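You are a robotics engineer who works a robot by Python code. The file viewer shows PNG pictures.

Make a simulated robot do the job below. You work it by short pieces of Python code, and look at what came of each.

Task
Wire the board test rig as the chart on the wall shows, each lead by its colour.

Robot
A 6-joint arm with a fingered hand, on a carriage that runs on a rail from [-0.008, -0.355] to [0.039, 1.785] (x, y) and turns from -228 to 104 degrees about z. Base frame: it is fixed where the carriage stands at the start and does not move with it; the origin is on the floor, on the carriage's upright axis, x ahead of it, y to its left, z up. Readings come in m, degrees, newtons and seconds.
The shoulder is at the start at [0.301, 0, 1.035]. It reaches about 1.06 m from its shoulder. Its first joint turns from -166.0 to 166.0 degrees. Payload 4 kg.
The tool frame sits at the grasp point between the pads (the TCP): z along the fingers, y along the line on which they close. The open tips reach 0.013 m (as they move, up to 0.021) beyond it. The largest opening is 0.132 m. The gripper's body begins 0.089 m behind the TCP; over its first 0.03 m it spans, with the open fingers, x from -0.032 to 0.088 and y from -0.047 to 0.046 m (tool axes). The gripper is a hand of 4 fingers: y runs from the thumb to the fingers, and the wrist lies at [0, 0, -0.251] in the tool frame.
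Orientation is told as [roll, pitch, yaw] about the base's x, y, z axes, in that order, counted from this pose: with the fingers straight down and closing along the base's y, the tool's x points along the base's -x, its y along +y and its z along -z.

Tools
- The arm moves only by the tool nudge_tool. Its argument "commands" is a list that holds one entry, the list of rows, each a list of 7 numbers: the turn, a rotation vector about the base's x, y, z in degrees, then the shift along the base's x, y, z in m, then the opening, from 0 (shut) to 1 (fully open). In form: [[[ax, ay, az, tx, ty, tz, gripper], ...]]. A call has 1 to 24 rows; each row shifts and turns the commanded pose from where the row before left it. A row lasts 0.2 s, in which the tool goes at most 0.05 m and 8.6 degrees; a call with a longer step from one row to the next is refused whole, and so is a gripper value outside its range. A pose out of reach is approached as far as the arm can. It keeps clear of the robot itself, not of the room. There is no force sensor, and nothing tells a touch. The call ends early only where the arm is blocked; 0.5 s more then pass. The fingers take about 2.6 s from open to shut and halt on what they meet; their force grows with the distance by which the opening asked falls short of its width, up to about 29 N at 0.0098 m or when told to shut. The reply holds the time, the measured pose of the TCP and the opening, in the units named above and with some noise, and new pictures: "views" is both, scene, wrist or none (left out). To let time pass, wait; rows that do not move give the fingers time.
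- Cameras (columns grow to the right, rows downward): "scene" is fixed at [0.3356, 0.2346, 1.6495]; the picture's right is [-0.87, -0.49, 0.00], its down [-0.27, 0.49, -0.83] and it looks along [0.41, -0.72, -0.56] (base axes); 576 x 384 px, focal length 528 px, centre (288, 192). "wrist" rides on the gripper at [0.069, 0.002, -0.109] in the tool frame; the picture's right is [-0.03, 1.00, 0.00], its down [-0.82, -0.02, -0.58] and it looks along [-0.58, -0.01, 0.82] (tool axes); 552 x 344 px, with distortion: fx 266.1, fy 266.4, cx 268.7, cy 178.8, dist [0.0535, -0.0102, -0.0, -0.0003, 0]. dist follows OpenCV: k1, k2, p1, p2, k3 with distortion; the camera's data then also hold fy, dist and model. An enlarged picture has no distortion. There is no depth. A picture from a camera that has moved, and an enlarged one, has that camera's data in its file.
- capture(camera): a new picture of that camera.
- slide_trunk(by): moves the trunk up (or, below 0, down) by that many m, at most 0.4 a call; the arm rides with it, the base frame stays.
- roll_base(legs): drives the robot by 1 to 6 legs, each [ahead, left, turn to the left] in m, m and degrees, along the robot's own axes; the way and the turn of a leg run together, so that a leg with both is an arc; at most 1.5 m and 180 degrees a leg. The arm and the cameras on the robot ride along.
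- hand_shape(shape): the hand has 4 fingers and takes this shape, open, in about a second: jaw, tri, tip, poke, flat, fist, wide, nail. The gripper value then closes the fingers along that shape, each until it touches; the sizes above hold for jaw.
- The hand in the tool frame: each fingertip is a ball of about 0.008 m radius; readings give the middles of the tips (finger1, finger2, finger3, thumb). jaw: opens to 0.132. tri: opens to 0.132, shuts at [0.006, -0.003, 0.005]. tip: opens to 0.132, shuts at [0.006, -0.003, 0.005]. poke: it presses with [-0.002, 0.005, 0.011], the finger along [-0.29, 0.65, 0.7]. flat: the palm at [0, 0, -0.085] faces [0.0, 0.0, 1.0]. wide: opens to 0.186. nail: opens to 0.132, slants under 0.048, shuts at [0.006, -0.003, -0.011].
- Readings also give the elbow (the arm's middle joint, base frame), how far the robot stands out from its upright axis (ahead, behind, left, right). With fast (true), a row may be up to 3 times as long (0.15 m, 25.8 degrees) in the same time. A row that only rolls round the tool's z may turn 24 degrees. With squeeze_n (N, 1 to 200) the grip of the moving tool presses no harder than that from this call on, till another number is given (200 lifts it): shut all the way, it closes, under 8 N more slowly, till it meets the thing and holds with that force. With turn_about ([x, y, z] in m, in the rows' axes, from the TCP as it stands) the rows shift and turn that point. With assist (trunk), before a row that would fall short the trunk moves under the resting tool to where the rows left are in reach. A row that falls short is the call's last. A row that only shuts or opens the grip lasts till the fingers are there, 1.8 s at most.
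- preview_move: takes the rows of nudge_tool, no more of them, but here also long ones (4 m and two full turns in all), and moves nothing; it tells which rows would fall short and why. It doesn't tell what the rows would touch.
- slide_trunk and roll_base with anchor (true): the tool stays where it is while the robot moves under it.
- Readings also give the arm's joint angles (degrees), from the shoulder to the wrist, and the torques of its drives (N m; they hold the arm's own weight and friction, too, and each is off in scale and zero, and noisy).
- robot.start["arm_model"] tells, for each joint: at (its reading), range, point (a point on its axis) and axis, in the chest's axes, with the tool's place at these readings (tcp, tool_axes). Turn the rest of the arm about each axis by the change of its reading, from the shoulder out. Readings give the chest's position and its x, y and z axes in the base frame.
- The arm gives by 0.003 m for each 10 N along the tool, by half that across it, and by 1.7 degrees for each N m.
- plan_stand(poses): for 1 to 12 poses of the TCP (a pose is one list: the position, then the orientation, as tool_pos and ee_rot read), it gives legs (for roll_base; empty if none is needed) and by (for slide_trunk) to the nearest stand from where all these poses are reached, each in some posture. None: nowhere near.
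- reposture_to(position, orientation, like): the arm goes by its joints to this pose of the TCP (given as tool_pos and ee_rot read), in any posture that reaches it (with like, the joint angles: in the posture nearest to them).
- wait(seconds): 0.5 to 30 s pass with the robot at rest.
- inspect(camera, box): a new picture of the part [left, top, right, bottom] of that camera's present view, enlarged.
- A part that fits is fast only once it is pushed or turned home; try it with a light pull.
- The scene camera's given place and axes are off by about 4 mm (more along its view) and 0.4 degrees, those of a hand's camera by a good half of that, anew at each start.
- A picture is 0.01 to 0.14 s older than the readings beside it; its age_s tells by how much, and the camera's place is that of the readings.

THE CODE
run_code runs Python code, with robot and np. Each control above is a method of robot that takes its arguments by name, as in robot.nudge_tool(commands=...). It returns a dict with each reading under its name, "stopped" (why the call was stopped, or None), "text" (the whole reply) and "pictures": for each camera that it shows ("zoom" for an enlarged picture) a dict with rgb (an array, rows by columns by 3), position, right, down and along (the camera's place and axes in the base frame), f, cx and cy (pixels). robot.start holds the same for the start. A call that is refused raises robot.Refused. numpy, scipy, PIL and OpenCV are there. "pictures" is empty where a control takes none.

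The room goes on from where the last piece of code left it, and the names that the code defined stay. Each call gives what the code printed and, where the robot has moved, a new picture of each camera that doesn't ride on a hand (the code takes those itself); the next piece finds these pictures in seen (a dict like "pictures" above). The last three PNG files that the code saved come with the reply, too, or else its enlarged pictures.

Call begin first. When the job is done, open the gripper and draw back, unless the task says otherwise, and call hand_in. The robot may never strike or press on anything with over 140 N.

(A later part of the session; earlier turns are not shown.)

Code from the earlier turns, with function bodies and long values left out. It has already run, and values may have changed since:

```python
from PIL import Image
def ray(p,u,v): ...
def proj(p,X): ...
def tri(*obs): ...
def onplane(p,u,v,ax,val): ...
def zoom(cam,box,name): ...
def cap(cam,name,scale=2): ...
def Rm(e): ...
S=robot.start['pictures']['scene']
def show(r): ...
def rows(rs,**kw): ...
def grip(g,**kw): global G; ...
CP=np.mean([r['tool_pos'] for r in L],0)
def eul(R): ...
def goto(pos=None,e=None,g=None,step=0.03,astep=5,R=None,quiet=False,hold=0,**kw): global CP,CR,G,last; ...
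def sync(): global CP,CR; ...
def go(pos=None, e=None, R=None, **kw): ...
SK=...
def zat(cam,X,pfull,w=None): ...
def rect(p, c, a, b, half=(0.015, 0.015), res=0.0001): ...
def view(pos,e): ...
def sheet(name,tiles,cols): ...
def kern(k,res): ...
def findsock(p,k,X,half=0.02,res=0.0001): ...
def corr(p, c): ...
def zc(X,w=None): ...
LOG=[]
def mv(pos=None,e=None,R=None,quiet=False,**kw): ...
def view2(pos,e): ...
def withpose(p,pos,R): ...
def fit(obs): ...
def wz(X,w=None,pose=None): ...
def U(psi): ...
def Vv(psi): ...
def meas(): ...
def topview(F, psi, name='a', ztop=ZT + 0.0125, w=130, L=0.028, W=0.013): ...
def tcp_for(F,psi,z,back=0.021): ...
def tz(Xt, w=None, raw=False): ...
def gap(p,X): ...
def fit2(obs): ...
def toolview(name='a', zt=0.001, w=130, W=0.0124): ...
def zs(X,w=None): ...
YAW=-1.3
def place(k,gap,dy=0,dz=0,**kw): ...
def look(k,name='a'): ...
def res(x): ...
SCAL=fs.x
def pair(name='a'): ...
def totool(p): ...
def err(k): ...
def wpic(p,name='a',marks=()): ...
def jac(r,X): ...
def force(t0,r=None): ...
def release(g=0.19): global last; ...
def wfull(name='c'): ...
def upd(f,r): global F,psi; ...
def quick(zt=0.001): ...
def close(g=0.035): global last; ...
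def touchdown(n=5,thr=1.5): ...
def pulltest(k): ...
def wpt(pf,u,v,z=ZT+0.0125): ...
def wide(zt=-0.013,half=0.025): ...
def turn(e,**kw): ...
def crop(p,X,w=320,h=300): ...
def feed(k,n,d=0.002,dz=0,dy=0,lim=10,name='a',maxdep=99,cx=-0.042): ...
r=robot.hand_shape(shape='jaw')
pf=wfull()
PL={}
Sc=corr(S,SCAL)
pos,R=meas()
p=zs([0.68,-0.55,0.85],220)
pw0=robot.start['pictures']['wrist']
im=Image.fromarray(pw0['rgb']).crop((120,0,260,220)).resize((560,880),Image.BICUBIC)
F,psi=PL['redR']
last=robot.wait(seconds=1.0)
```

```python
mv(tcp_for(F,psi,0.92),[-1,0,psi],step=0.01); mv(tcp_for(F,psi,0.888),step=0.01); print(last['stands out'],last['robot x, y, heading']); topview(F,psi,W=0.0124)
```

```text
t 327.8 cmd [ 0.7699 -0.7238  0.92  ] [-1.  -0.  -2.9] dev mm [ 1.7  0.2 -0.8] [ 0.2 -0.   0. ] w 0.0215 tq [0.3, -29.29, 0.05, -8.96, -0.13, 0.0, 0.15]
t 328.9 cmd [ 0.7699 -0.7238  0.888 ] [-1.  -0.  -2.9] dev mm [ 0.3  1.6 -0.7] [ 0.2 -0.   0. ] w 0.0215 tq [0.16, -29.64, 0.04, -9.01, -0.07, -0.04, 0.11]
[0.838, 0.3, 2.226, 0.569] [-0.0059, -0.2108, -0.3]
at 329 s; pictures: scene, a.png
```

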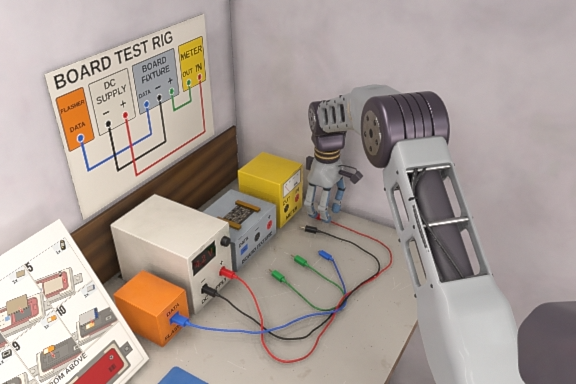

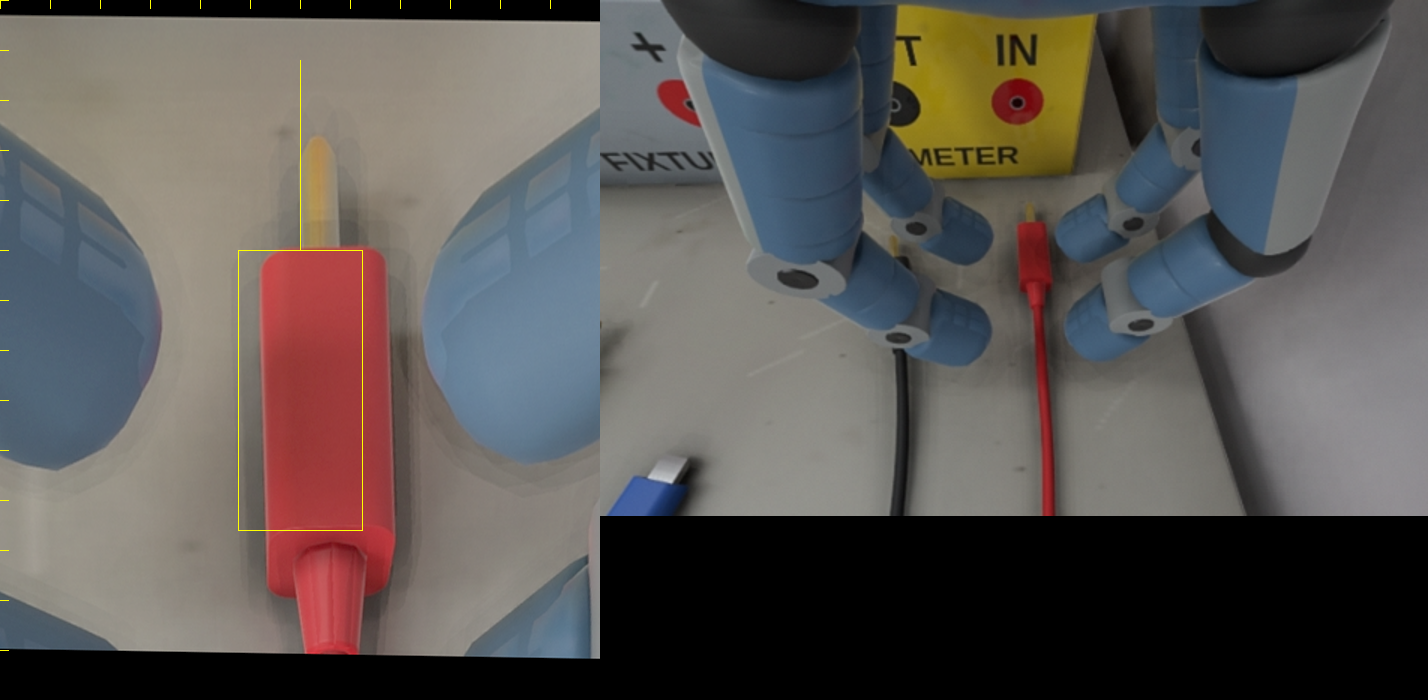

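```python
upd((324,248),(331,526))
def descend(F,psi,back=0.021,roll=-0.3,z1=0.876,z2=0.866,n=6):
    d=LOG[-1][1]*[1,1,0]*0.7
    mv(tcp_for(F,psi,z1,back)-d,[roll,0,psi],step=0.006); mv([CP[0],CP[1],z2],step=0.004); touchdown(n,thr=1.8)
descend(F,psi); Image.fromarray(quick()).save('a.png')
```

```text
[ 0.8089 -0.7282  0.    ] -1.4851755888374432
t 329.9 cmd [ 0.7697 -0.7283  0.876 ] [-0.3  0.  -1.5] dev mm [-0.7  2.1 -1.5] [ 0.2 -0.1  0.1] w 0.0215 tq [0.58, -29.45, 0.15, -9.31, -0.05, -0.05, 0.0]
t 330.9 cmd [ 0.7697 -0.7283  0.866 ] [-0.3  0.  -1.5] dev mm [0.4 0.9 1.2] [ 0.1 -0.1  0.1] w 0.0215 tq [0.23, -29.12, -0.02, -8.75, -0.09, -0.04, 0.08]
z 0.865 0.8651 [-0.4  0.3  1. ]
z 0.864 0.8651 [-0.4  0.5  1.1]
z 0.863 0.8647 [-0.1  0.4 -0.3]
z 0.862 0.8635 [-1.5 -0.6 -2.9]
at 333 s; pictures: scene, a.png
```

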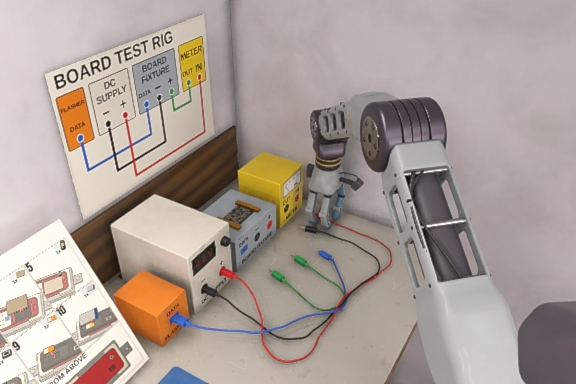

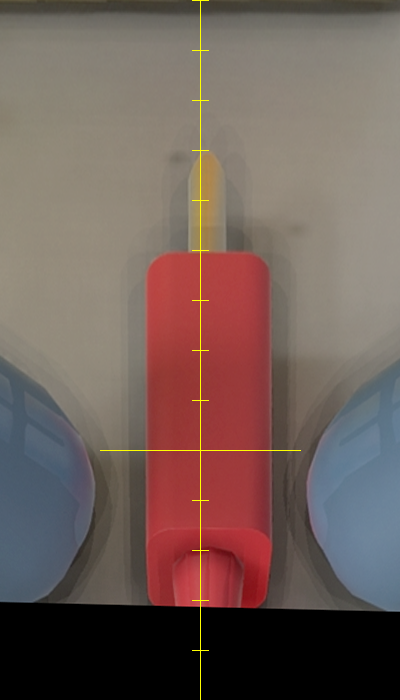

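```python
close(0.035)
def findtip(zt=0.0068):
    # banana pin tip in the tool frame from the body's front edge (coloured) in the wrist picture
    return None
tip_t=np.array([-0.0538,-0.0006,0.0068])
def approach(k,e,gap=0.005,name='b'):
    X=SK[k]-0.02*U(YAW); Rn=Rm(e); mv(X-Rn@tip_t,R=Rn,step=0.01,astep=4); place(k,0.011,step=0.005)
    er,p=err(k); print(er); mv(CP+(er[0]/1000-gap)*U(YAW)+er[1]/1000*Vv(YAW)+[0,0,er[2]/1000*0.7],step=0.004)
    er,p=err(k); print(er); pos,R=meas(); wpic(p,name,marks=[pos+R@tip_t])
approach('in',[-4,0,YAW])
```

```text
0.0062 [[0.0187, 0.005, 0.0038], [-0.0189, 0.0122, 0.0047], [-0.0183, -0.0124, 0.0047], [0.018, -0.005, 0.0023]]
t 336.3 cmd [ 0.7697 -0.7283  0.892 ] [-0.3  0.  -1.5] dev mm [ 0.6 -0.3  1. ] [ 0.1 -0.1  0.1] w 0.0043 tq [0.64, -29.07, -0.07, -9.51, -0.06, 0.07, 0.03]
[[0.0177, 0.0101, 0.0059], [-0.0179, 0.0125, 0.0052], [-0.0176, -0.0129, 0.0073], [0.0182, -0.0102, 0.0053]]
t 337.6 cmd [ 0.7741 -0.7224  0.9011] [-4.   0.  -1.3] dev mm [0.8 0.7 0.6] [ 0.4 -0.3 -0.2] w 0.0045 tq [0.41, -29.09, -0.04, -9.3, -0.14, 0.09, 0.07]
t 338.4 cmd [ 0.7831 -0.7226  0.9011] [-4.   0.  -1.3] dev mm [0.8 1.1 1.4] [ 0.4 -0.2 -0.2] w 0.0048 tq [0.27, -29.12, 0.18, -9.4, -0.18, -0.07, 0.08]
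[10.1507 -0.5618  0.5175]
t 339.4 cmd [ 0.7882 -0.7233  0.9015] [-4.   0.  -1.3] dev mm [0.6 1.6 1.8] [ 0.4 -0.3 -0.2] w 0.0048 tq [0.79, -30.04, 0.21, -8.95, -0.06, -0.03, 0.04]
[ 5.2655 -1.7727 -2.1764]
at 339 s; pictures: scene, a.png, b.png
```

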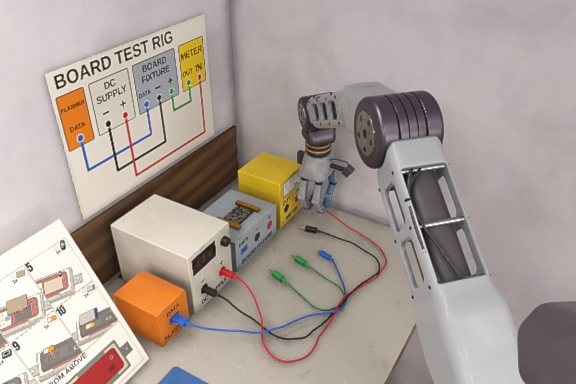

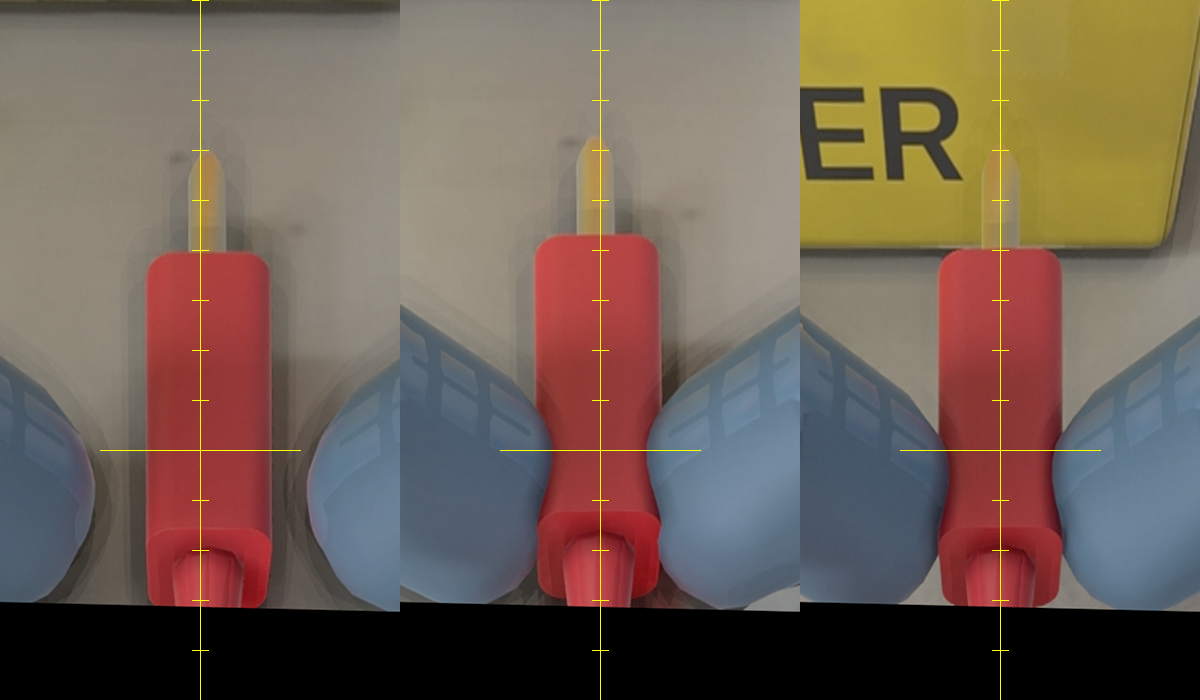

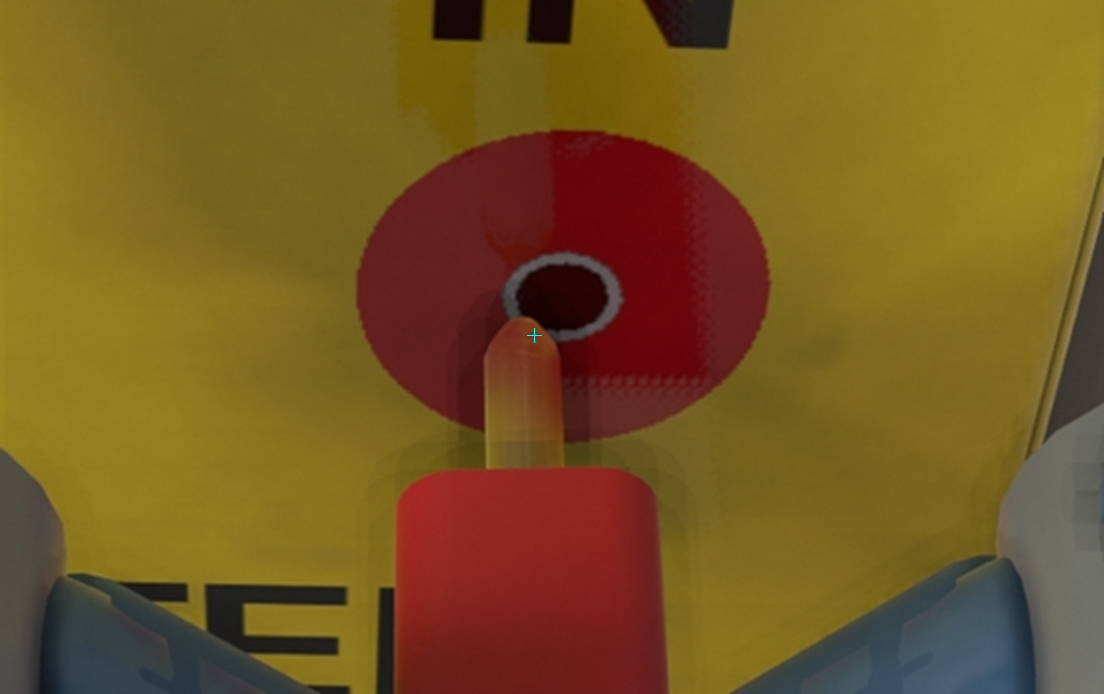

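```python
tip_t=np.array([-0.0540,0.0,0.0063])
def trim(k,dy,dz,dx=0):
    mv(CP+(dx*U(YAW)+dy*Vv(YAW)+np.array([0,0,dz]))/1000); e,p=err(k); print(e); pos,R=meas(); wpic(p,'a',marks=[pos+R@tip_t])
trim('in',-2.1,-0.4)
```

```text
t 340.3 cmd [ 0.7881 -0.7254  0.9011] [-4.   0.  -1.3] dev mm [1.1 1.5 1.9] [ 0.4 -0.3 -0.2] w 0.0048 tq [0.29, -29.77, -0.1, -9.15, -0.15, -0.08, 0.07]
[ 4.6091  0.0881 -2.2388]
at 340 s; pictures: scene, a.png
```

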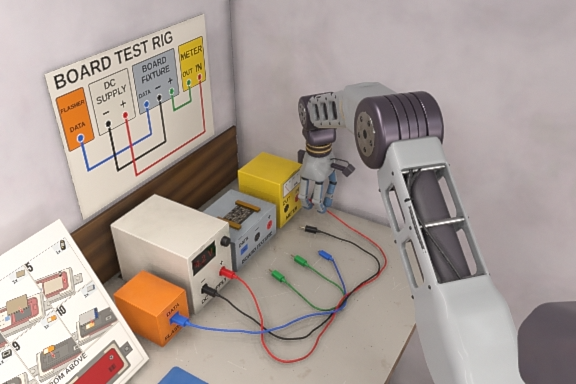

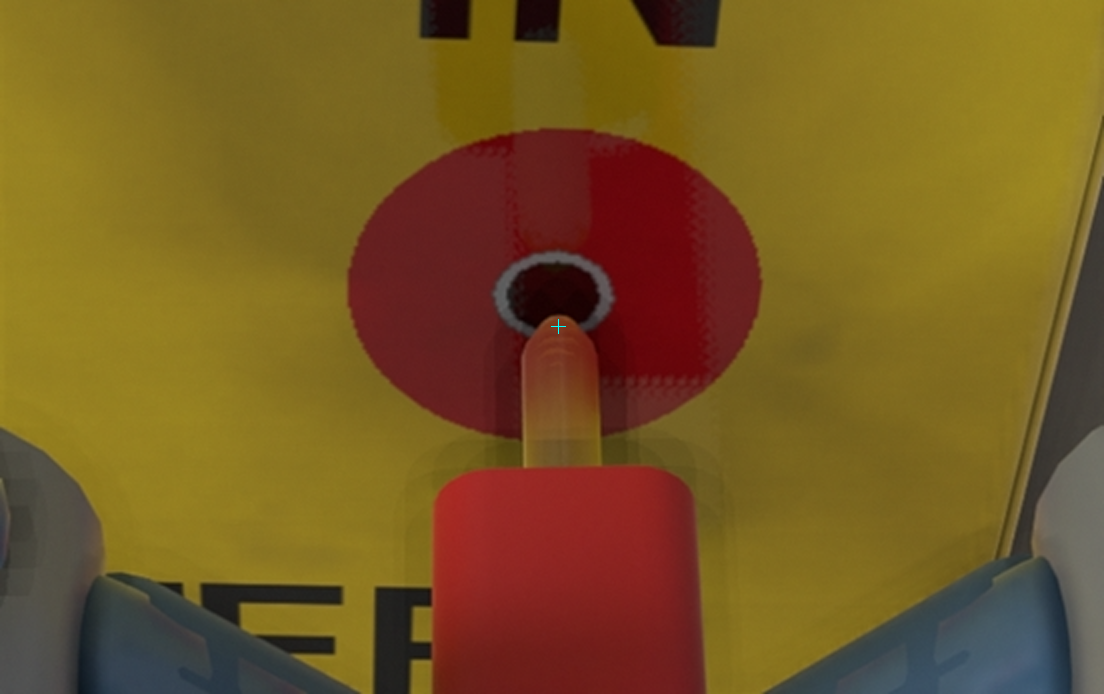

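```python
TQ0=np.array(last['joint torques']); feed('in',1,dz=-0.0005,lim=4,name='x'); feed('in',4,lim=6)
```

```text
depth cmd -3.6 read -4.0 dev [-0.3  2.2  0.5] [ 0.4 -0.3 -0.2] F [-0.1 -0.  -0.2]
depth cmd -1.6 read -1.1 dev [0.6 2.4 0.4] [ 0.4 -0.3 -0.2] F [ 0.1 -0.1 -0.3]
depth cmd 0.4 read -0.0 dev [-0.3  2.   0.6] [ 0.4 -0.3 -0.2] F [ 0.3 -0.  -0.2]
depth cmd 2.4 read 3.5 dev [1.3 4.2 0.5] [ 0.4 -0.3 -0.2] F [ 1.3 -0.   0.1]
depth cmd 4.4 read 4.7 dev [ 0.4  1.5 -0.5] [ 0.5 -0.1  0. ] F [ 3.5 -0.6  0. ]
at 344 s; pictures: scene, x.png, a.png
```

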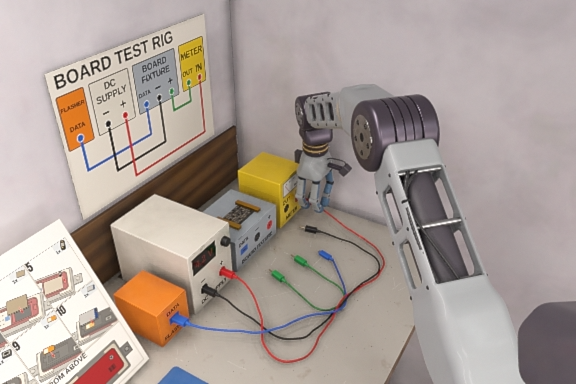

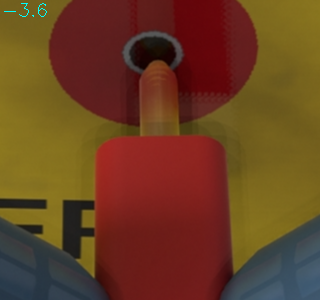

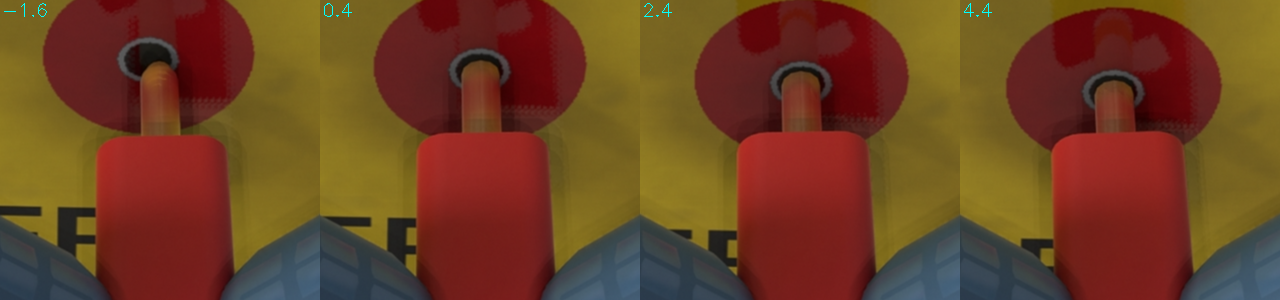

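```python
def home(k):
    global last
    feed(k,1,lim=10,name='x'); grip(0.0); last=robot.wait(seconds=0.6)
    feed(k,12,d=0.0018,lim=21,maxdep=19)
home('in')
```

```text
depth cmd 6.4 read 7.0 dev [0.7 1.2 1. ] [ 0.4 -0.1  0. ] F [ 4.7 -1.  -0.2]
depth cmd 8.2 read 7.8 dev [-0.3  1.9  0.5] [ 0.3 -0.1 -0.2] F [2.9 0.4 0.4]
depth cmd 10.0 read 9.4 dev [-0.5  1.8  1. ] [ 0.3 -0.1 -0.2] F [ 5.1  0.2 -0.3]
depth cmd 11.8 read 9.5 dev [-2.1  3.   1. ] [ 0.4 -0.  -0.3] F [ 7.3  0.1 -0.5]
depth cmd 13.6 read 11.2 dev [-2.3  1.6  1.1] [ 0.4 -0.  -0.2] F [ 9.2 -1.  -0.1]
depth cmd 15.4 read 12.3 dev [-3.   1.1  0.7] [ 0.4  0.1 -0.2] F [10.8 -1.4 -0.4]
depth cmd 17.2 read 15.4 dev [-1.7  1.2  1.3] [ 0.4  0.1 -0.2] F [ 8.7 -0.5  0.4]
depth cmd 19.0 read 15.6 dev [-3.3  2.2  0.3] [ 0.4  0.1 -0.2] F [10.  -1.   0.1]
depth cmd 20.8 read 17.4 dev [-3.3  1.6  0.6] [ 0.4  0.1 -0.2] F [12.8 -1.9 -1.9]
depth cmd 22.6 read 17.7 dev [-4.7  1.6  0.9] [ 0.5  0.3 -0.4] F [17.4 -3.6 -0.9]
depth cmd 24.4 read 17.4 dev [-6.8  1.5  1.9] [ 0.7  0.3 -0.2] F [19.8 -3.2 -1. ]
depth cmd 26.2 read 18.3 dev [-7.7  2.3  1.9] [ 0.7  0.5 -0.3] F [26.4 -3.7 -1.3]
limit
at 353 s; pictures: scene, x.png, a.png
```

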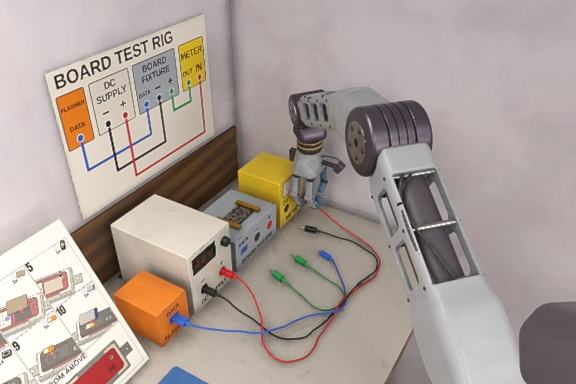

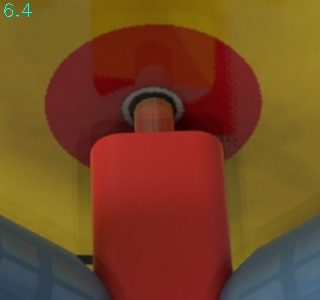

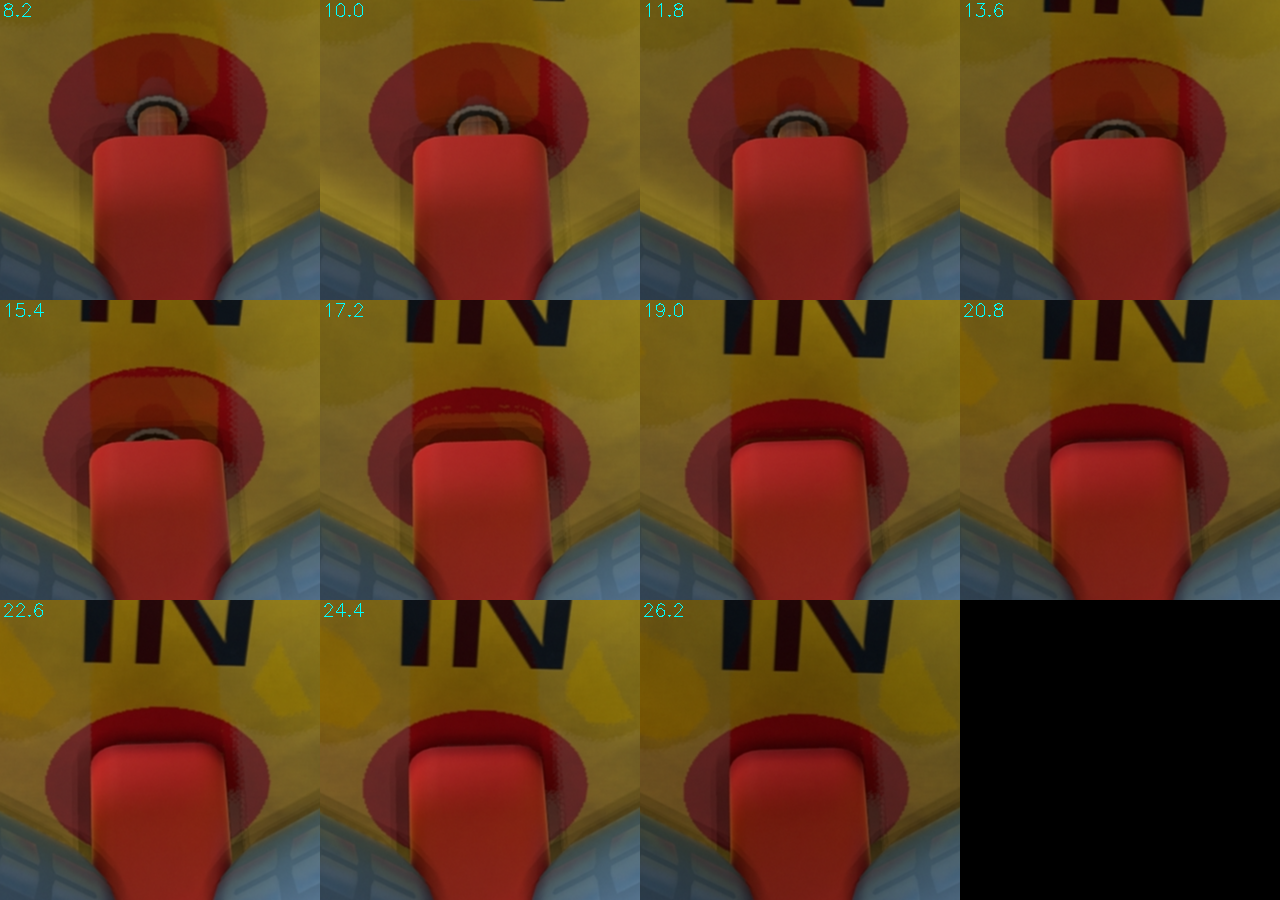

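```python
pulltest('in')
grip(0.17); last=robot.wait(seconds=0.7)
mv(CP-0.006*U(YAW)+[0,0,0.002],step=0.004); mv(CP+[-0.018,0.003,0.035],step=0.008)
F,psi=PL['blkR']; mv(tcp_for(F,psi,0.93,0.018),[0,0,psi],step=0.015); 
p=zs(SK['in']-[0.02,-0.02,0]); Image.fromarray(p['rgb']).resize((1152,768),Image.BICUBIC).save('b.png')
mv(tcp_for(F,psi,0.888,0.018),step=0.012); topview(F,psi,W=0.0124)
```

```text
pull [ 9.7 -0.7 -1.5] 17.2
pull [ 6.6 -0.7  0.3] 17.0
pull [2.9 0.2 1. ] 16.8
pull [ 1.3  0.2 -0.3] 17.8
pull [-3.3  1.  -0.5] 17.5
[ 1.2  0.6 -1.7]
t 358.9 cmd [ 0.8044 -0.7258  0.9026] [-4.   0.  -1.3] dev mm [-0.7  3.5  2.5] [ 0.4 -0.1 -0.2] w 0.0242 tq [0.61, -29.48, 0.02, -9.64, -0.13, 0.1, 0.07]
t 360.2 cmd [ 0.7864 -0.7228  0.9376] [-4.   0.  -1.3] dev mm [ 0.7  1.1 -0. ] [ 0.4 -0.2 -0.2] w 0.0242 tq [0.4, -28.44, -0.03, -9.25, -0.12, 0.12, 0.03]
t 361.5 cmd [ 0.7579 -0.6724  0.93  ] [0.  0.  6.2] dev mm [ 2.3  1.7 -0.6] [ 0.2 -0.2 -0. ] w 0.0242 tq [0.85, -26.47, -0.05, -9.24, 0.0, 0.11, 0.04]
t 362.7 cmd [ 0.7579 -0.6724  0.888 ] [0.  0.  6.2] dev mm [ 0.7  0.1 -0.7] [ 0.3 -0.2 -0. ] w 0.0242 tq [0.79, -27.7, 0.07, -8.41, -0.03, 0.0, 0.06]
at 363 s; pictures: scene, x.png, b.png, a.png
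```

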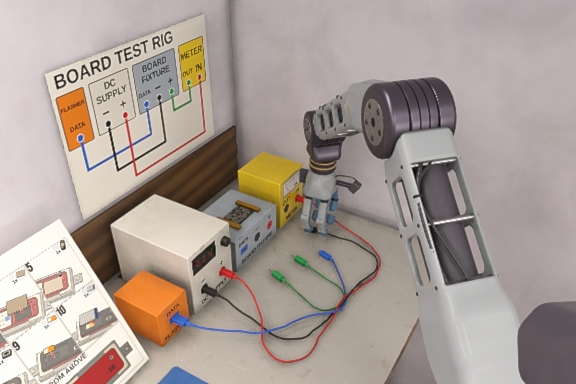

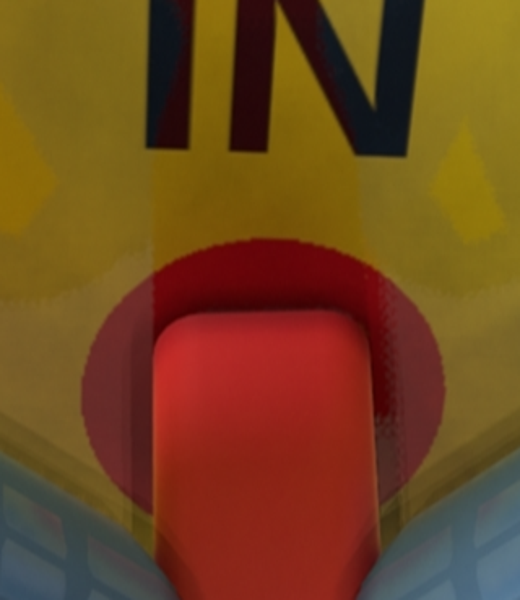

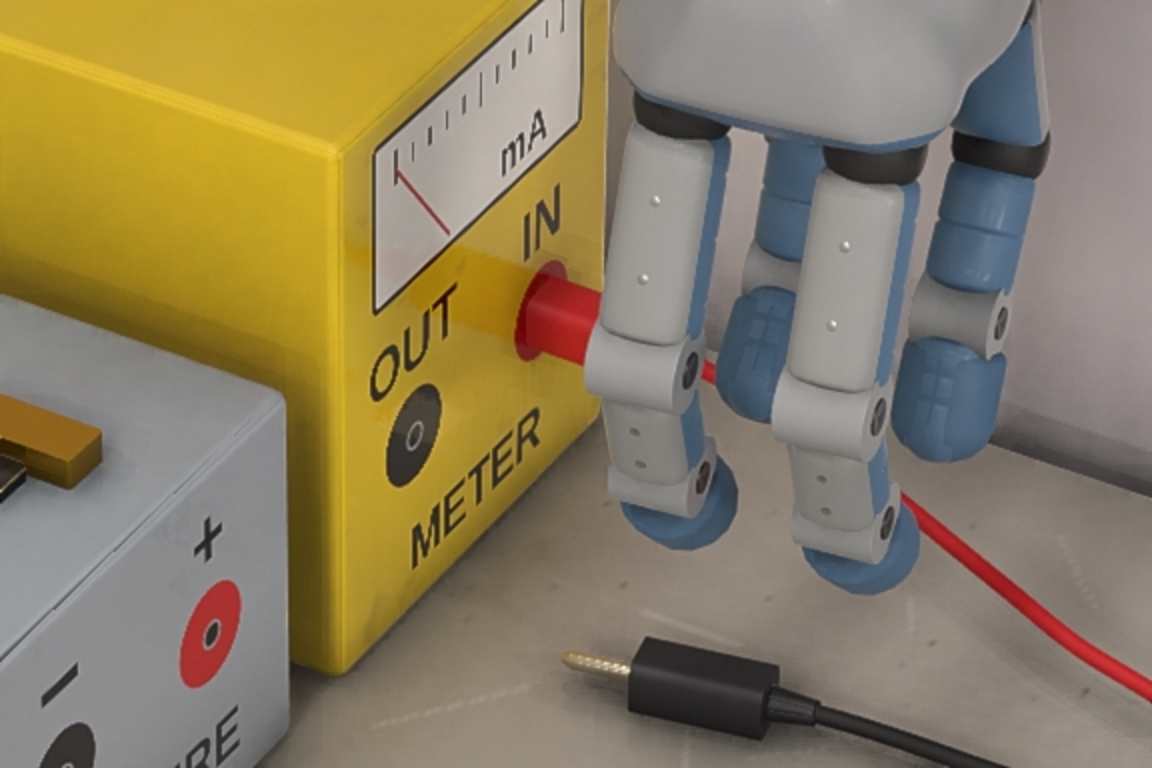

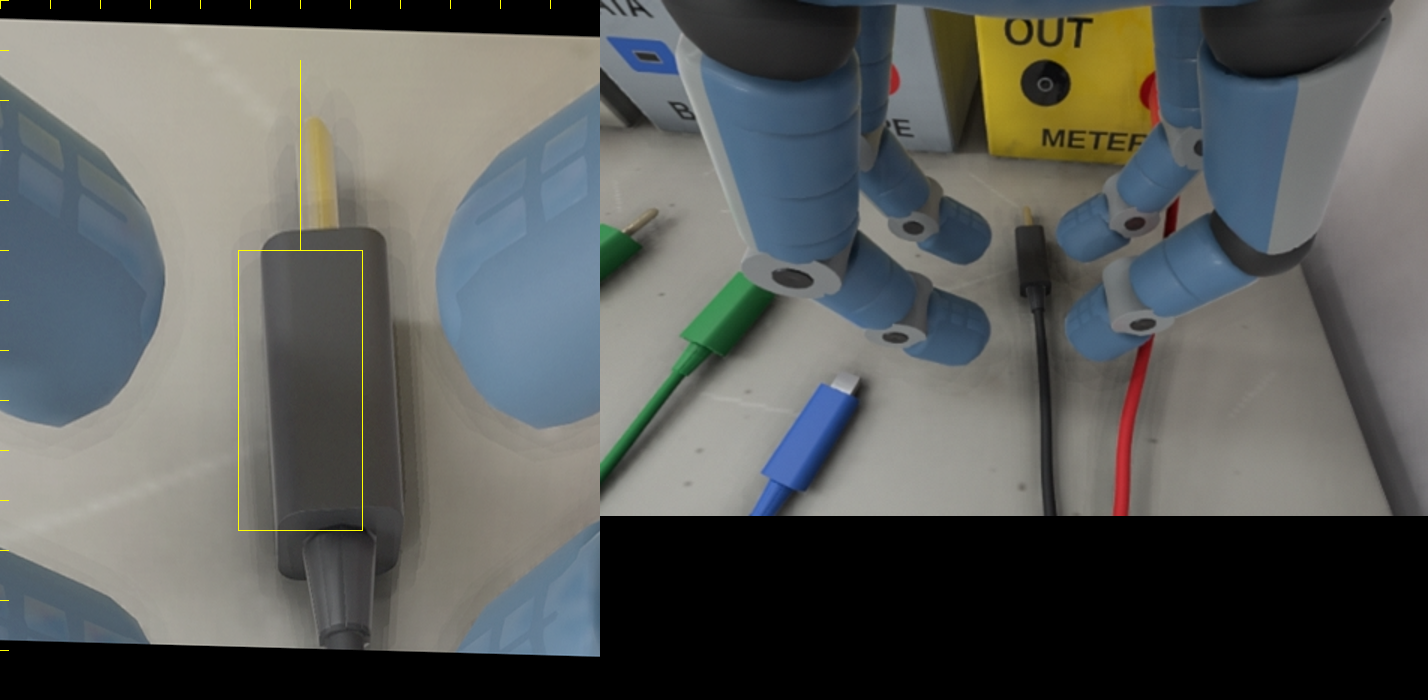

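```python
upd((323,230),(340,510)); descend(F,psi,back=0.018)
close(0.035); pf=wfull('b')
```

```text
[ 0.7959 -0.6706  0.    ] 9.721710091285367
t 363.7 cmd [ 0.7599 -0.6768  0.876 ] [-0.3  0.   9.7] dev mm [1.2 1.4 0.3] [ 0.4 -0.3 -0.1] w 0.0242 tq [0.09, -27.17, -0.07, -9.0, -0.06, -0.03, 0.11]
t 364.6 cmd [ 0.7599 -0.6768  0.866 ] [-0.3  0.   9.7] dev mm [1.5 1.4 0.6] [ 0.3 -0.4 -0.1] w 0.0242 tq [0.24, -28.14, 0.03, -8.48, -0.12, 0.04, 0.07]
z 0.865 0.8643 [-0.1  0.   0.1]
z 0.864 0.8643 [-0.  -0.  -0.6]
z 0.863 0.8644 [ 0.6  0.4 -2.3]
0.0074 [[0.018, 0.0067, 0.0027], [-0.0186, 0.0115, 0.0055], [-0.018, -0.0124, 0.0051], [0.0178, -0.0065, 0.0038]]
t 369.5 cmd [ 0.7599 -0.6768  0.893 ] [-0.3  0.   9.7] dev mm [-0.5  1.8  1.6] [ 0.1 -0.3 -0. ] w 0.0035 tq [0.48, -26.74, 0.03, -8.94, -0.08, 0.02, 0.06]
[[0.0177, 0.0082, 0.0034], [-0.0187, 0.0134, 0.0048], [-0.0187, -0.0118, 0.0066], [0.0182, -0.0082, 0.0048]]
at 369 s; pictures: scene, a.png, b.png
```

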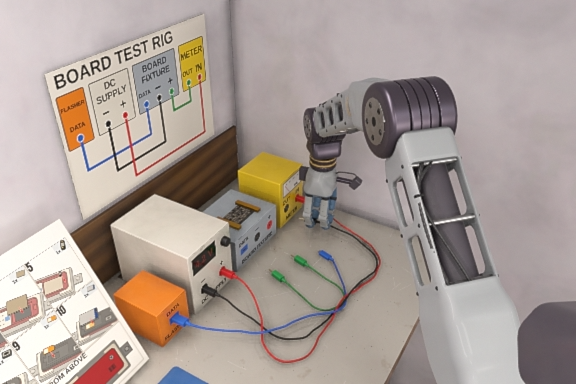

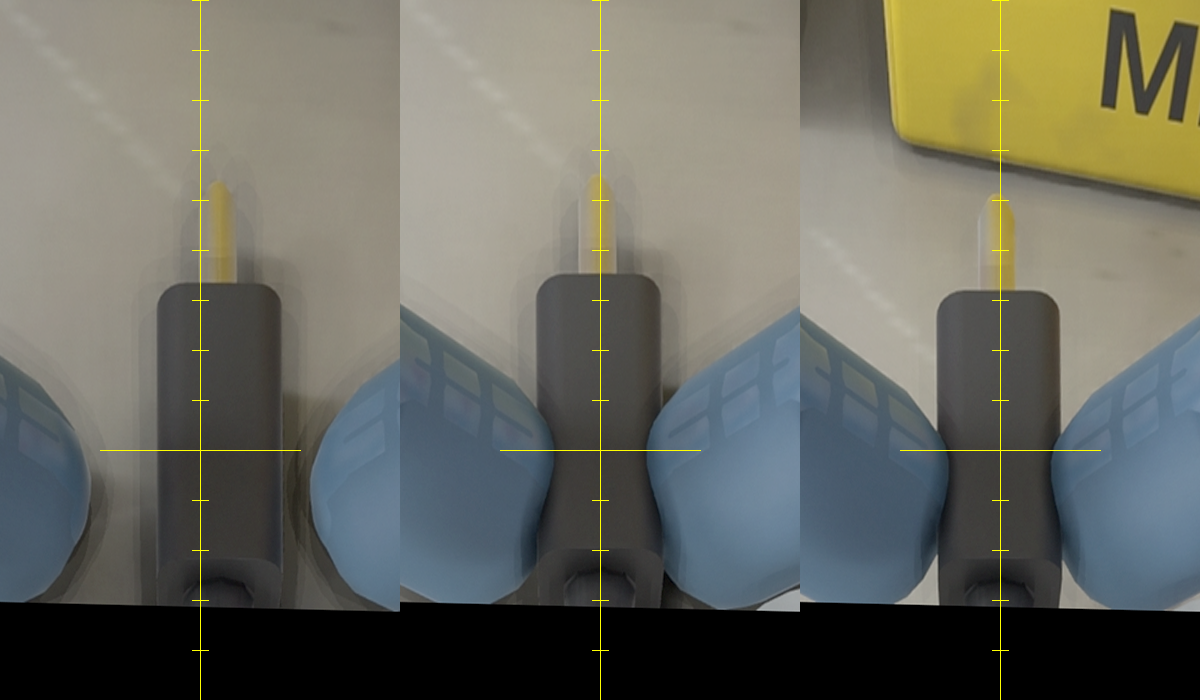

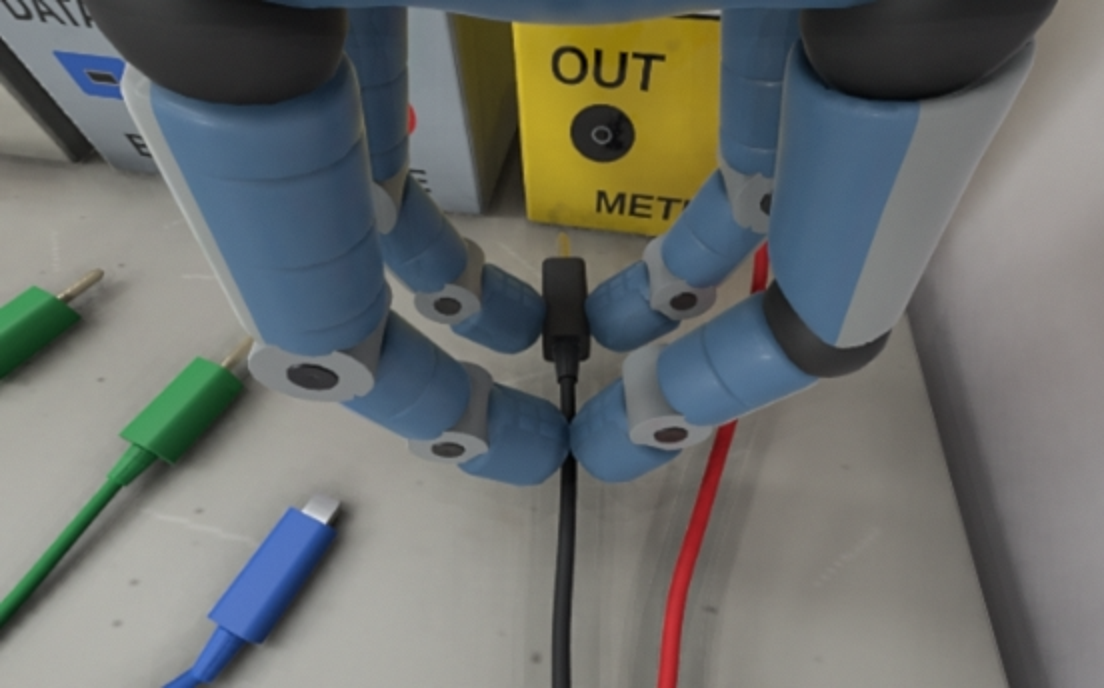

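```python
mv([0.72,-0.675,0.880],[0,0,7],step=0.01); mv([0.662,-0.672,0.875],[0,2,3],step=0.008); wfull('a')
mv([0.662,-0.672,0.866],step=0.003); touchdown(2)
grip(0.17); last=robot.wait(seconds=0.7); mv(CP+[0,0,0.04],[0,0,3],step=0.01); mv([0.69,-0.60,0.95],[0,0,-14],step=0.02)
r=robot.hand_shape(shape='nail'); G=1.0; grip(0.18); last=robot.wait(seconds=1.0); print(last['grip_width']); pf=wfull('b')
```

```text
t 371.0 cmd [ 0.72  -0.675  0.88 ] [0. 0. 7.] dev mm [1.  3.5 0.6] [ 0.1 -0.4  0.1] w 0.0042 tq [0.61, -26.59, -0.07, -8.29, -0.14, 0.04, 0.05]
t 373.3 cmd [ 0.662 -0.672  0.875] [0. 2. 3.] dev mm [-1.2  2.8  1.7] [ 0.5 -0.3  0.3] w 0.0041 tq [0.0, -24.19, 0.01, -8.36, -0.15, 0.17, 0.08]
t 374.7 cmd [ 0.662 -0.672  0.866] [0. 2. 3.] dev mm [1.  0.3 2. ] [ 0.4 -0.2  0.2] w 0.0041 tq [0.48, -25.31, -0.02, -7.76, -0.1, 0.08, 0.06]
z 0.865 0.8661 [-0.1 -0.1 -0.4]
z 0.864 0.8661 [ 0.3  0.  -1.5]
t 379.8 cmd [ 0.662 -0.672  0.904] [0. 0. 3.] dev mm [1.6 1.8 1.8] [ 0.5 -0.1  0.2] w 0.0216 tq [0.6, -23.54, 0.08, -8.47, 0.03, 0.16, 0.02]
t 381.1 cmd [ 0.69 -0.6   0.95] [  0.   0. -14.] dev mm [2.1 4.9 0.4] [-0.  -0.1 -0. ] w 0.0216 tq [0.68, -20.83, -0.17, -8.66, 0.04, 0.06, 0.01]
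0.0239
at 386 s; pictures: scene, a.png, b.png
```

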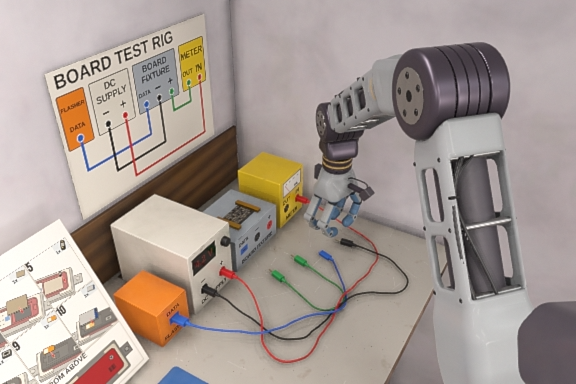

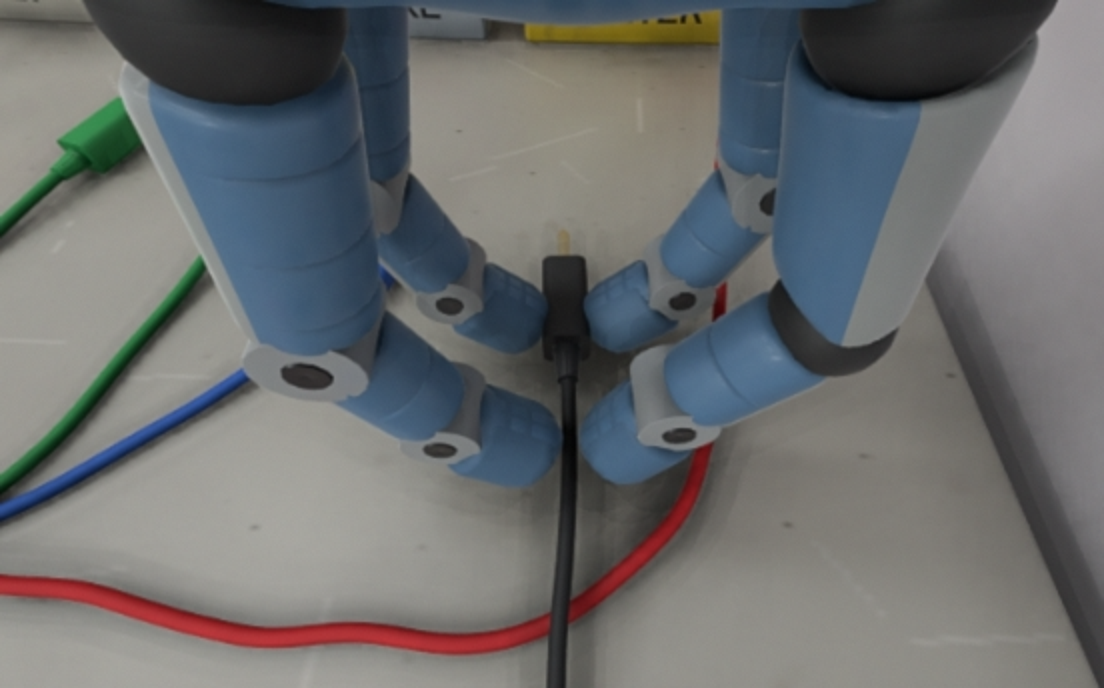

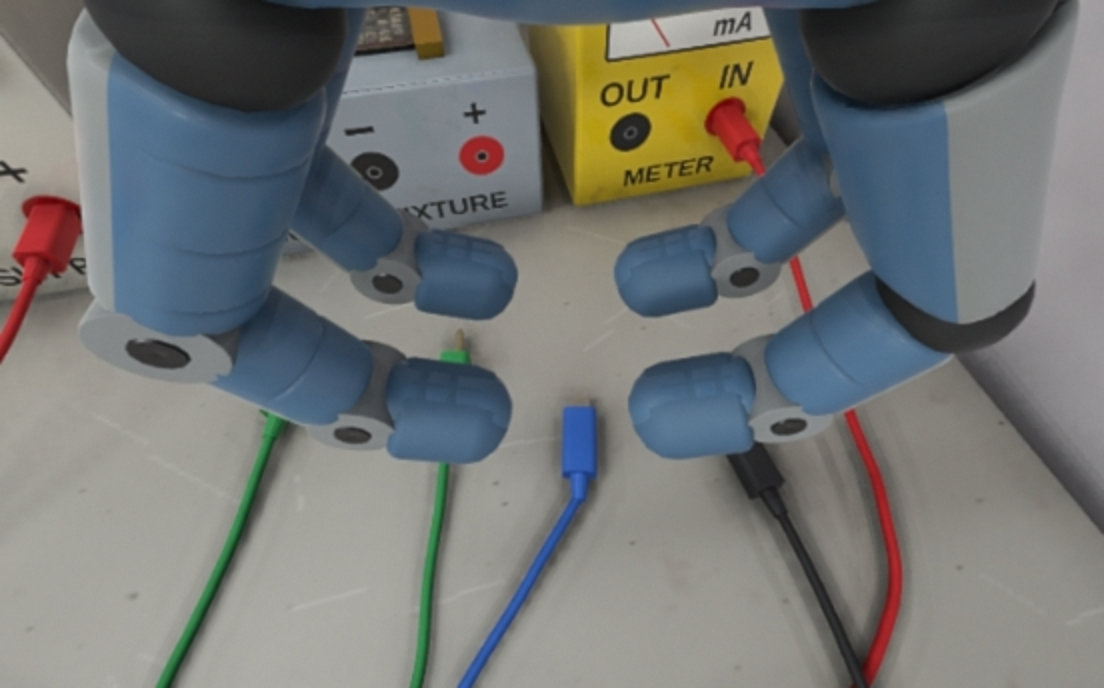

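```python
a,b=wpt(pf,580,407,0.86),wpt(pf,580,470,0.86); F=a*[1,1,0]; psi=np.degrees(np.arctan2(*(a-b)[[1,0]])); print(a,b,psi)
mv(tcp_for(F,psi,0.90,back=0.019),[0,0,psi],step=0.015); mv(tcp_for(F,psi,0.872,back=0.019),step=0.01); topview(F,psi,W=0.013,ztop=0.86,L=0.027)
```

```text
[ 0.7224 -0.6092  0.86  ] [ 0.6963 -0.6016  0.86  ] -16.12854154629365
t 387.3 cmd [ 0.6868 -0.5989  0.9   ] [  0.    0.  -16.1] dev mm [1.6 3.6 0.9] [ 0.2 -0.2  0.1] w 0.0239 tq [0.4, -22.56, -0.06, -7.66, -0.09, -0.02, 0.03]
t 388.3 cmd [ 0.6868 -0.5989  0.872 ] [  0.    0.  -16.1] dev mm [0.8 2.2 1. ] [ 0.2 -0.2  0.1] w 0.0239 tq [0.68, -22.63, -0.11, -7.86, -0.05, 0.11, 0.03]
at 388 s; pictures: scene, a.png
```

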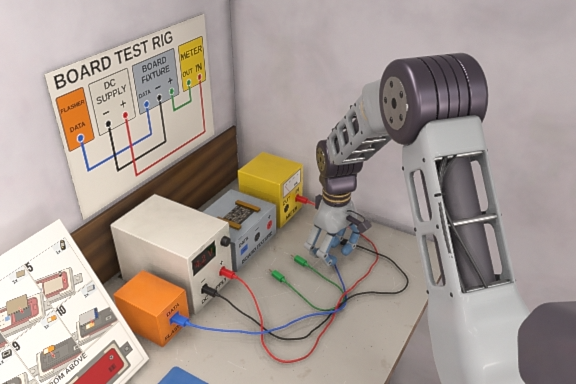

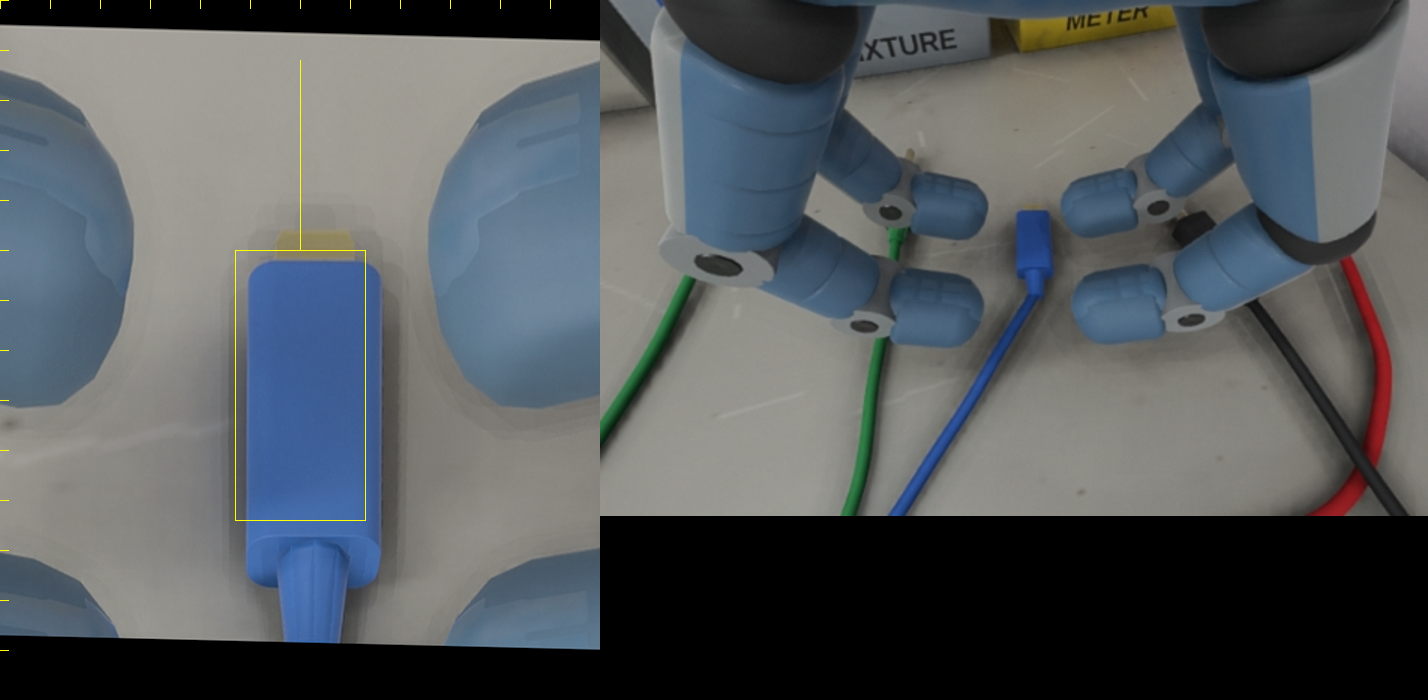

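```python
upd((315,261),(313,536)); descend(F,psi,back=0.0195,z1=0.860,z2=0.851,n=8); print(last['fingertips']); Image.fromarray(wide(-0.012)).save('a.png'); wfull('b')
```

```text
[ 0.7209 -0.6103  0.    ] -16.545230778087223
t 389.4 cmd [ 0.6844 -0.6012  0.86  ] [ -0.3   0.  -16.5] dev mm [1.5 1.7 0.7] [ 0.4 -0.1  0. ] w 0.0239 tq [0.18, -22.57, -0.11, -7.34, -0.11, -0.01, 0.04]
t 390.5 cmd [ 0.6844 -0.6012  0.851 ] [ -0.3   0.  -16.5] dev mm [ 0.6  3.1 -0.3] [ 0.3 -0.1  0. ] w 0.0239 tq [0.22, -23.49, 0.08, -7.17, -0.07, 0.09, 0.07]
z 0.85 0.8507 [ 0.3 -0.2 -0.6]
z 0.849 0.8497 [-0.3 -0.2 -0.4]
z 0.848 0.85 [-0.1 -0.3 -1.4]
z 0.847 0.8494 [ 1.6 -2.  -2.9]
[[0.018, 0.0205, -0.0111], [-0.0185, 0.0202, -0.0109], [-0.0187, -0.0205, -0.0108], [0.0176, -0.0195, -0.0115]]
at 393 s; pictures: scene, a.png, b.png
```

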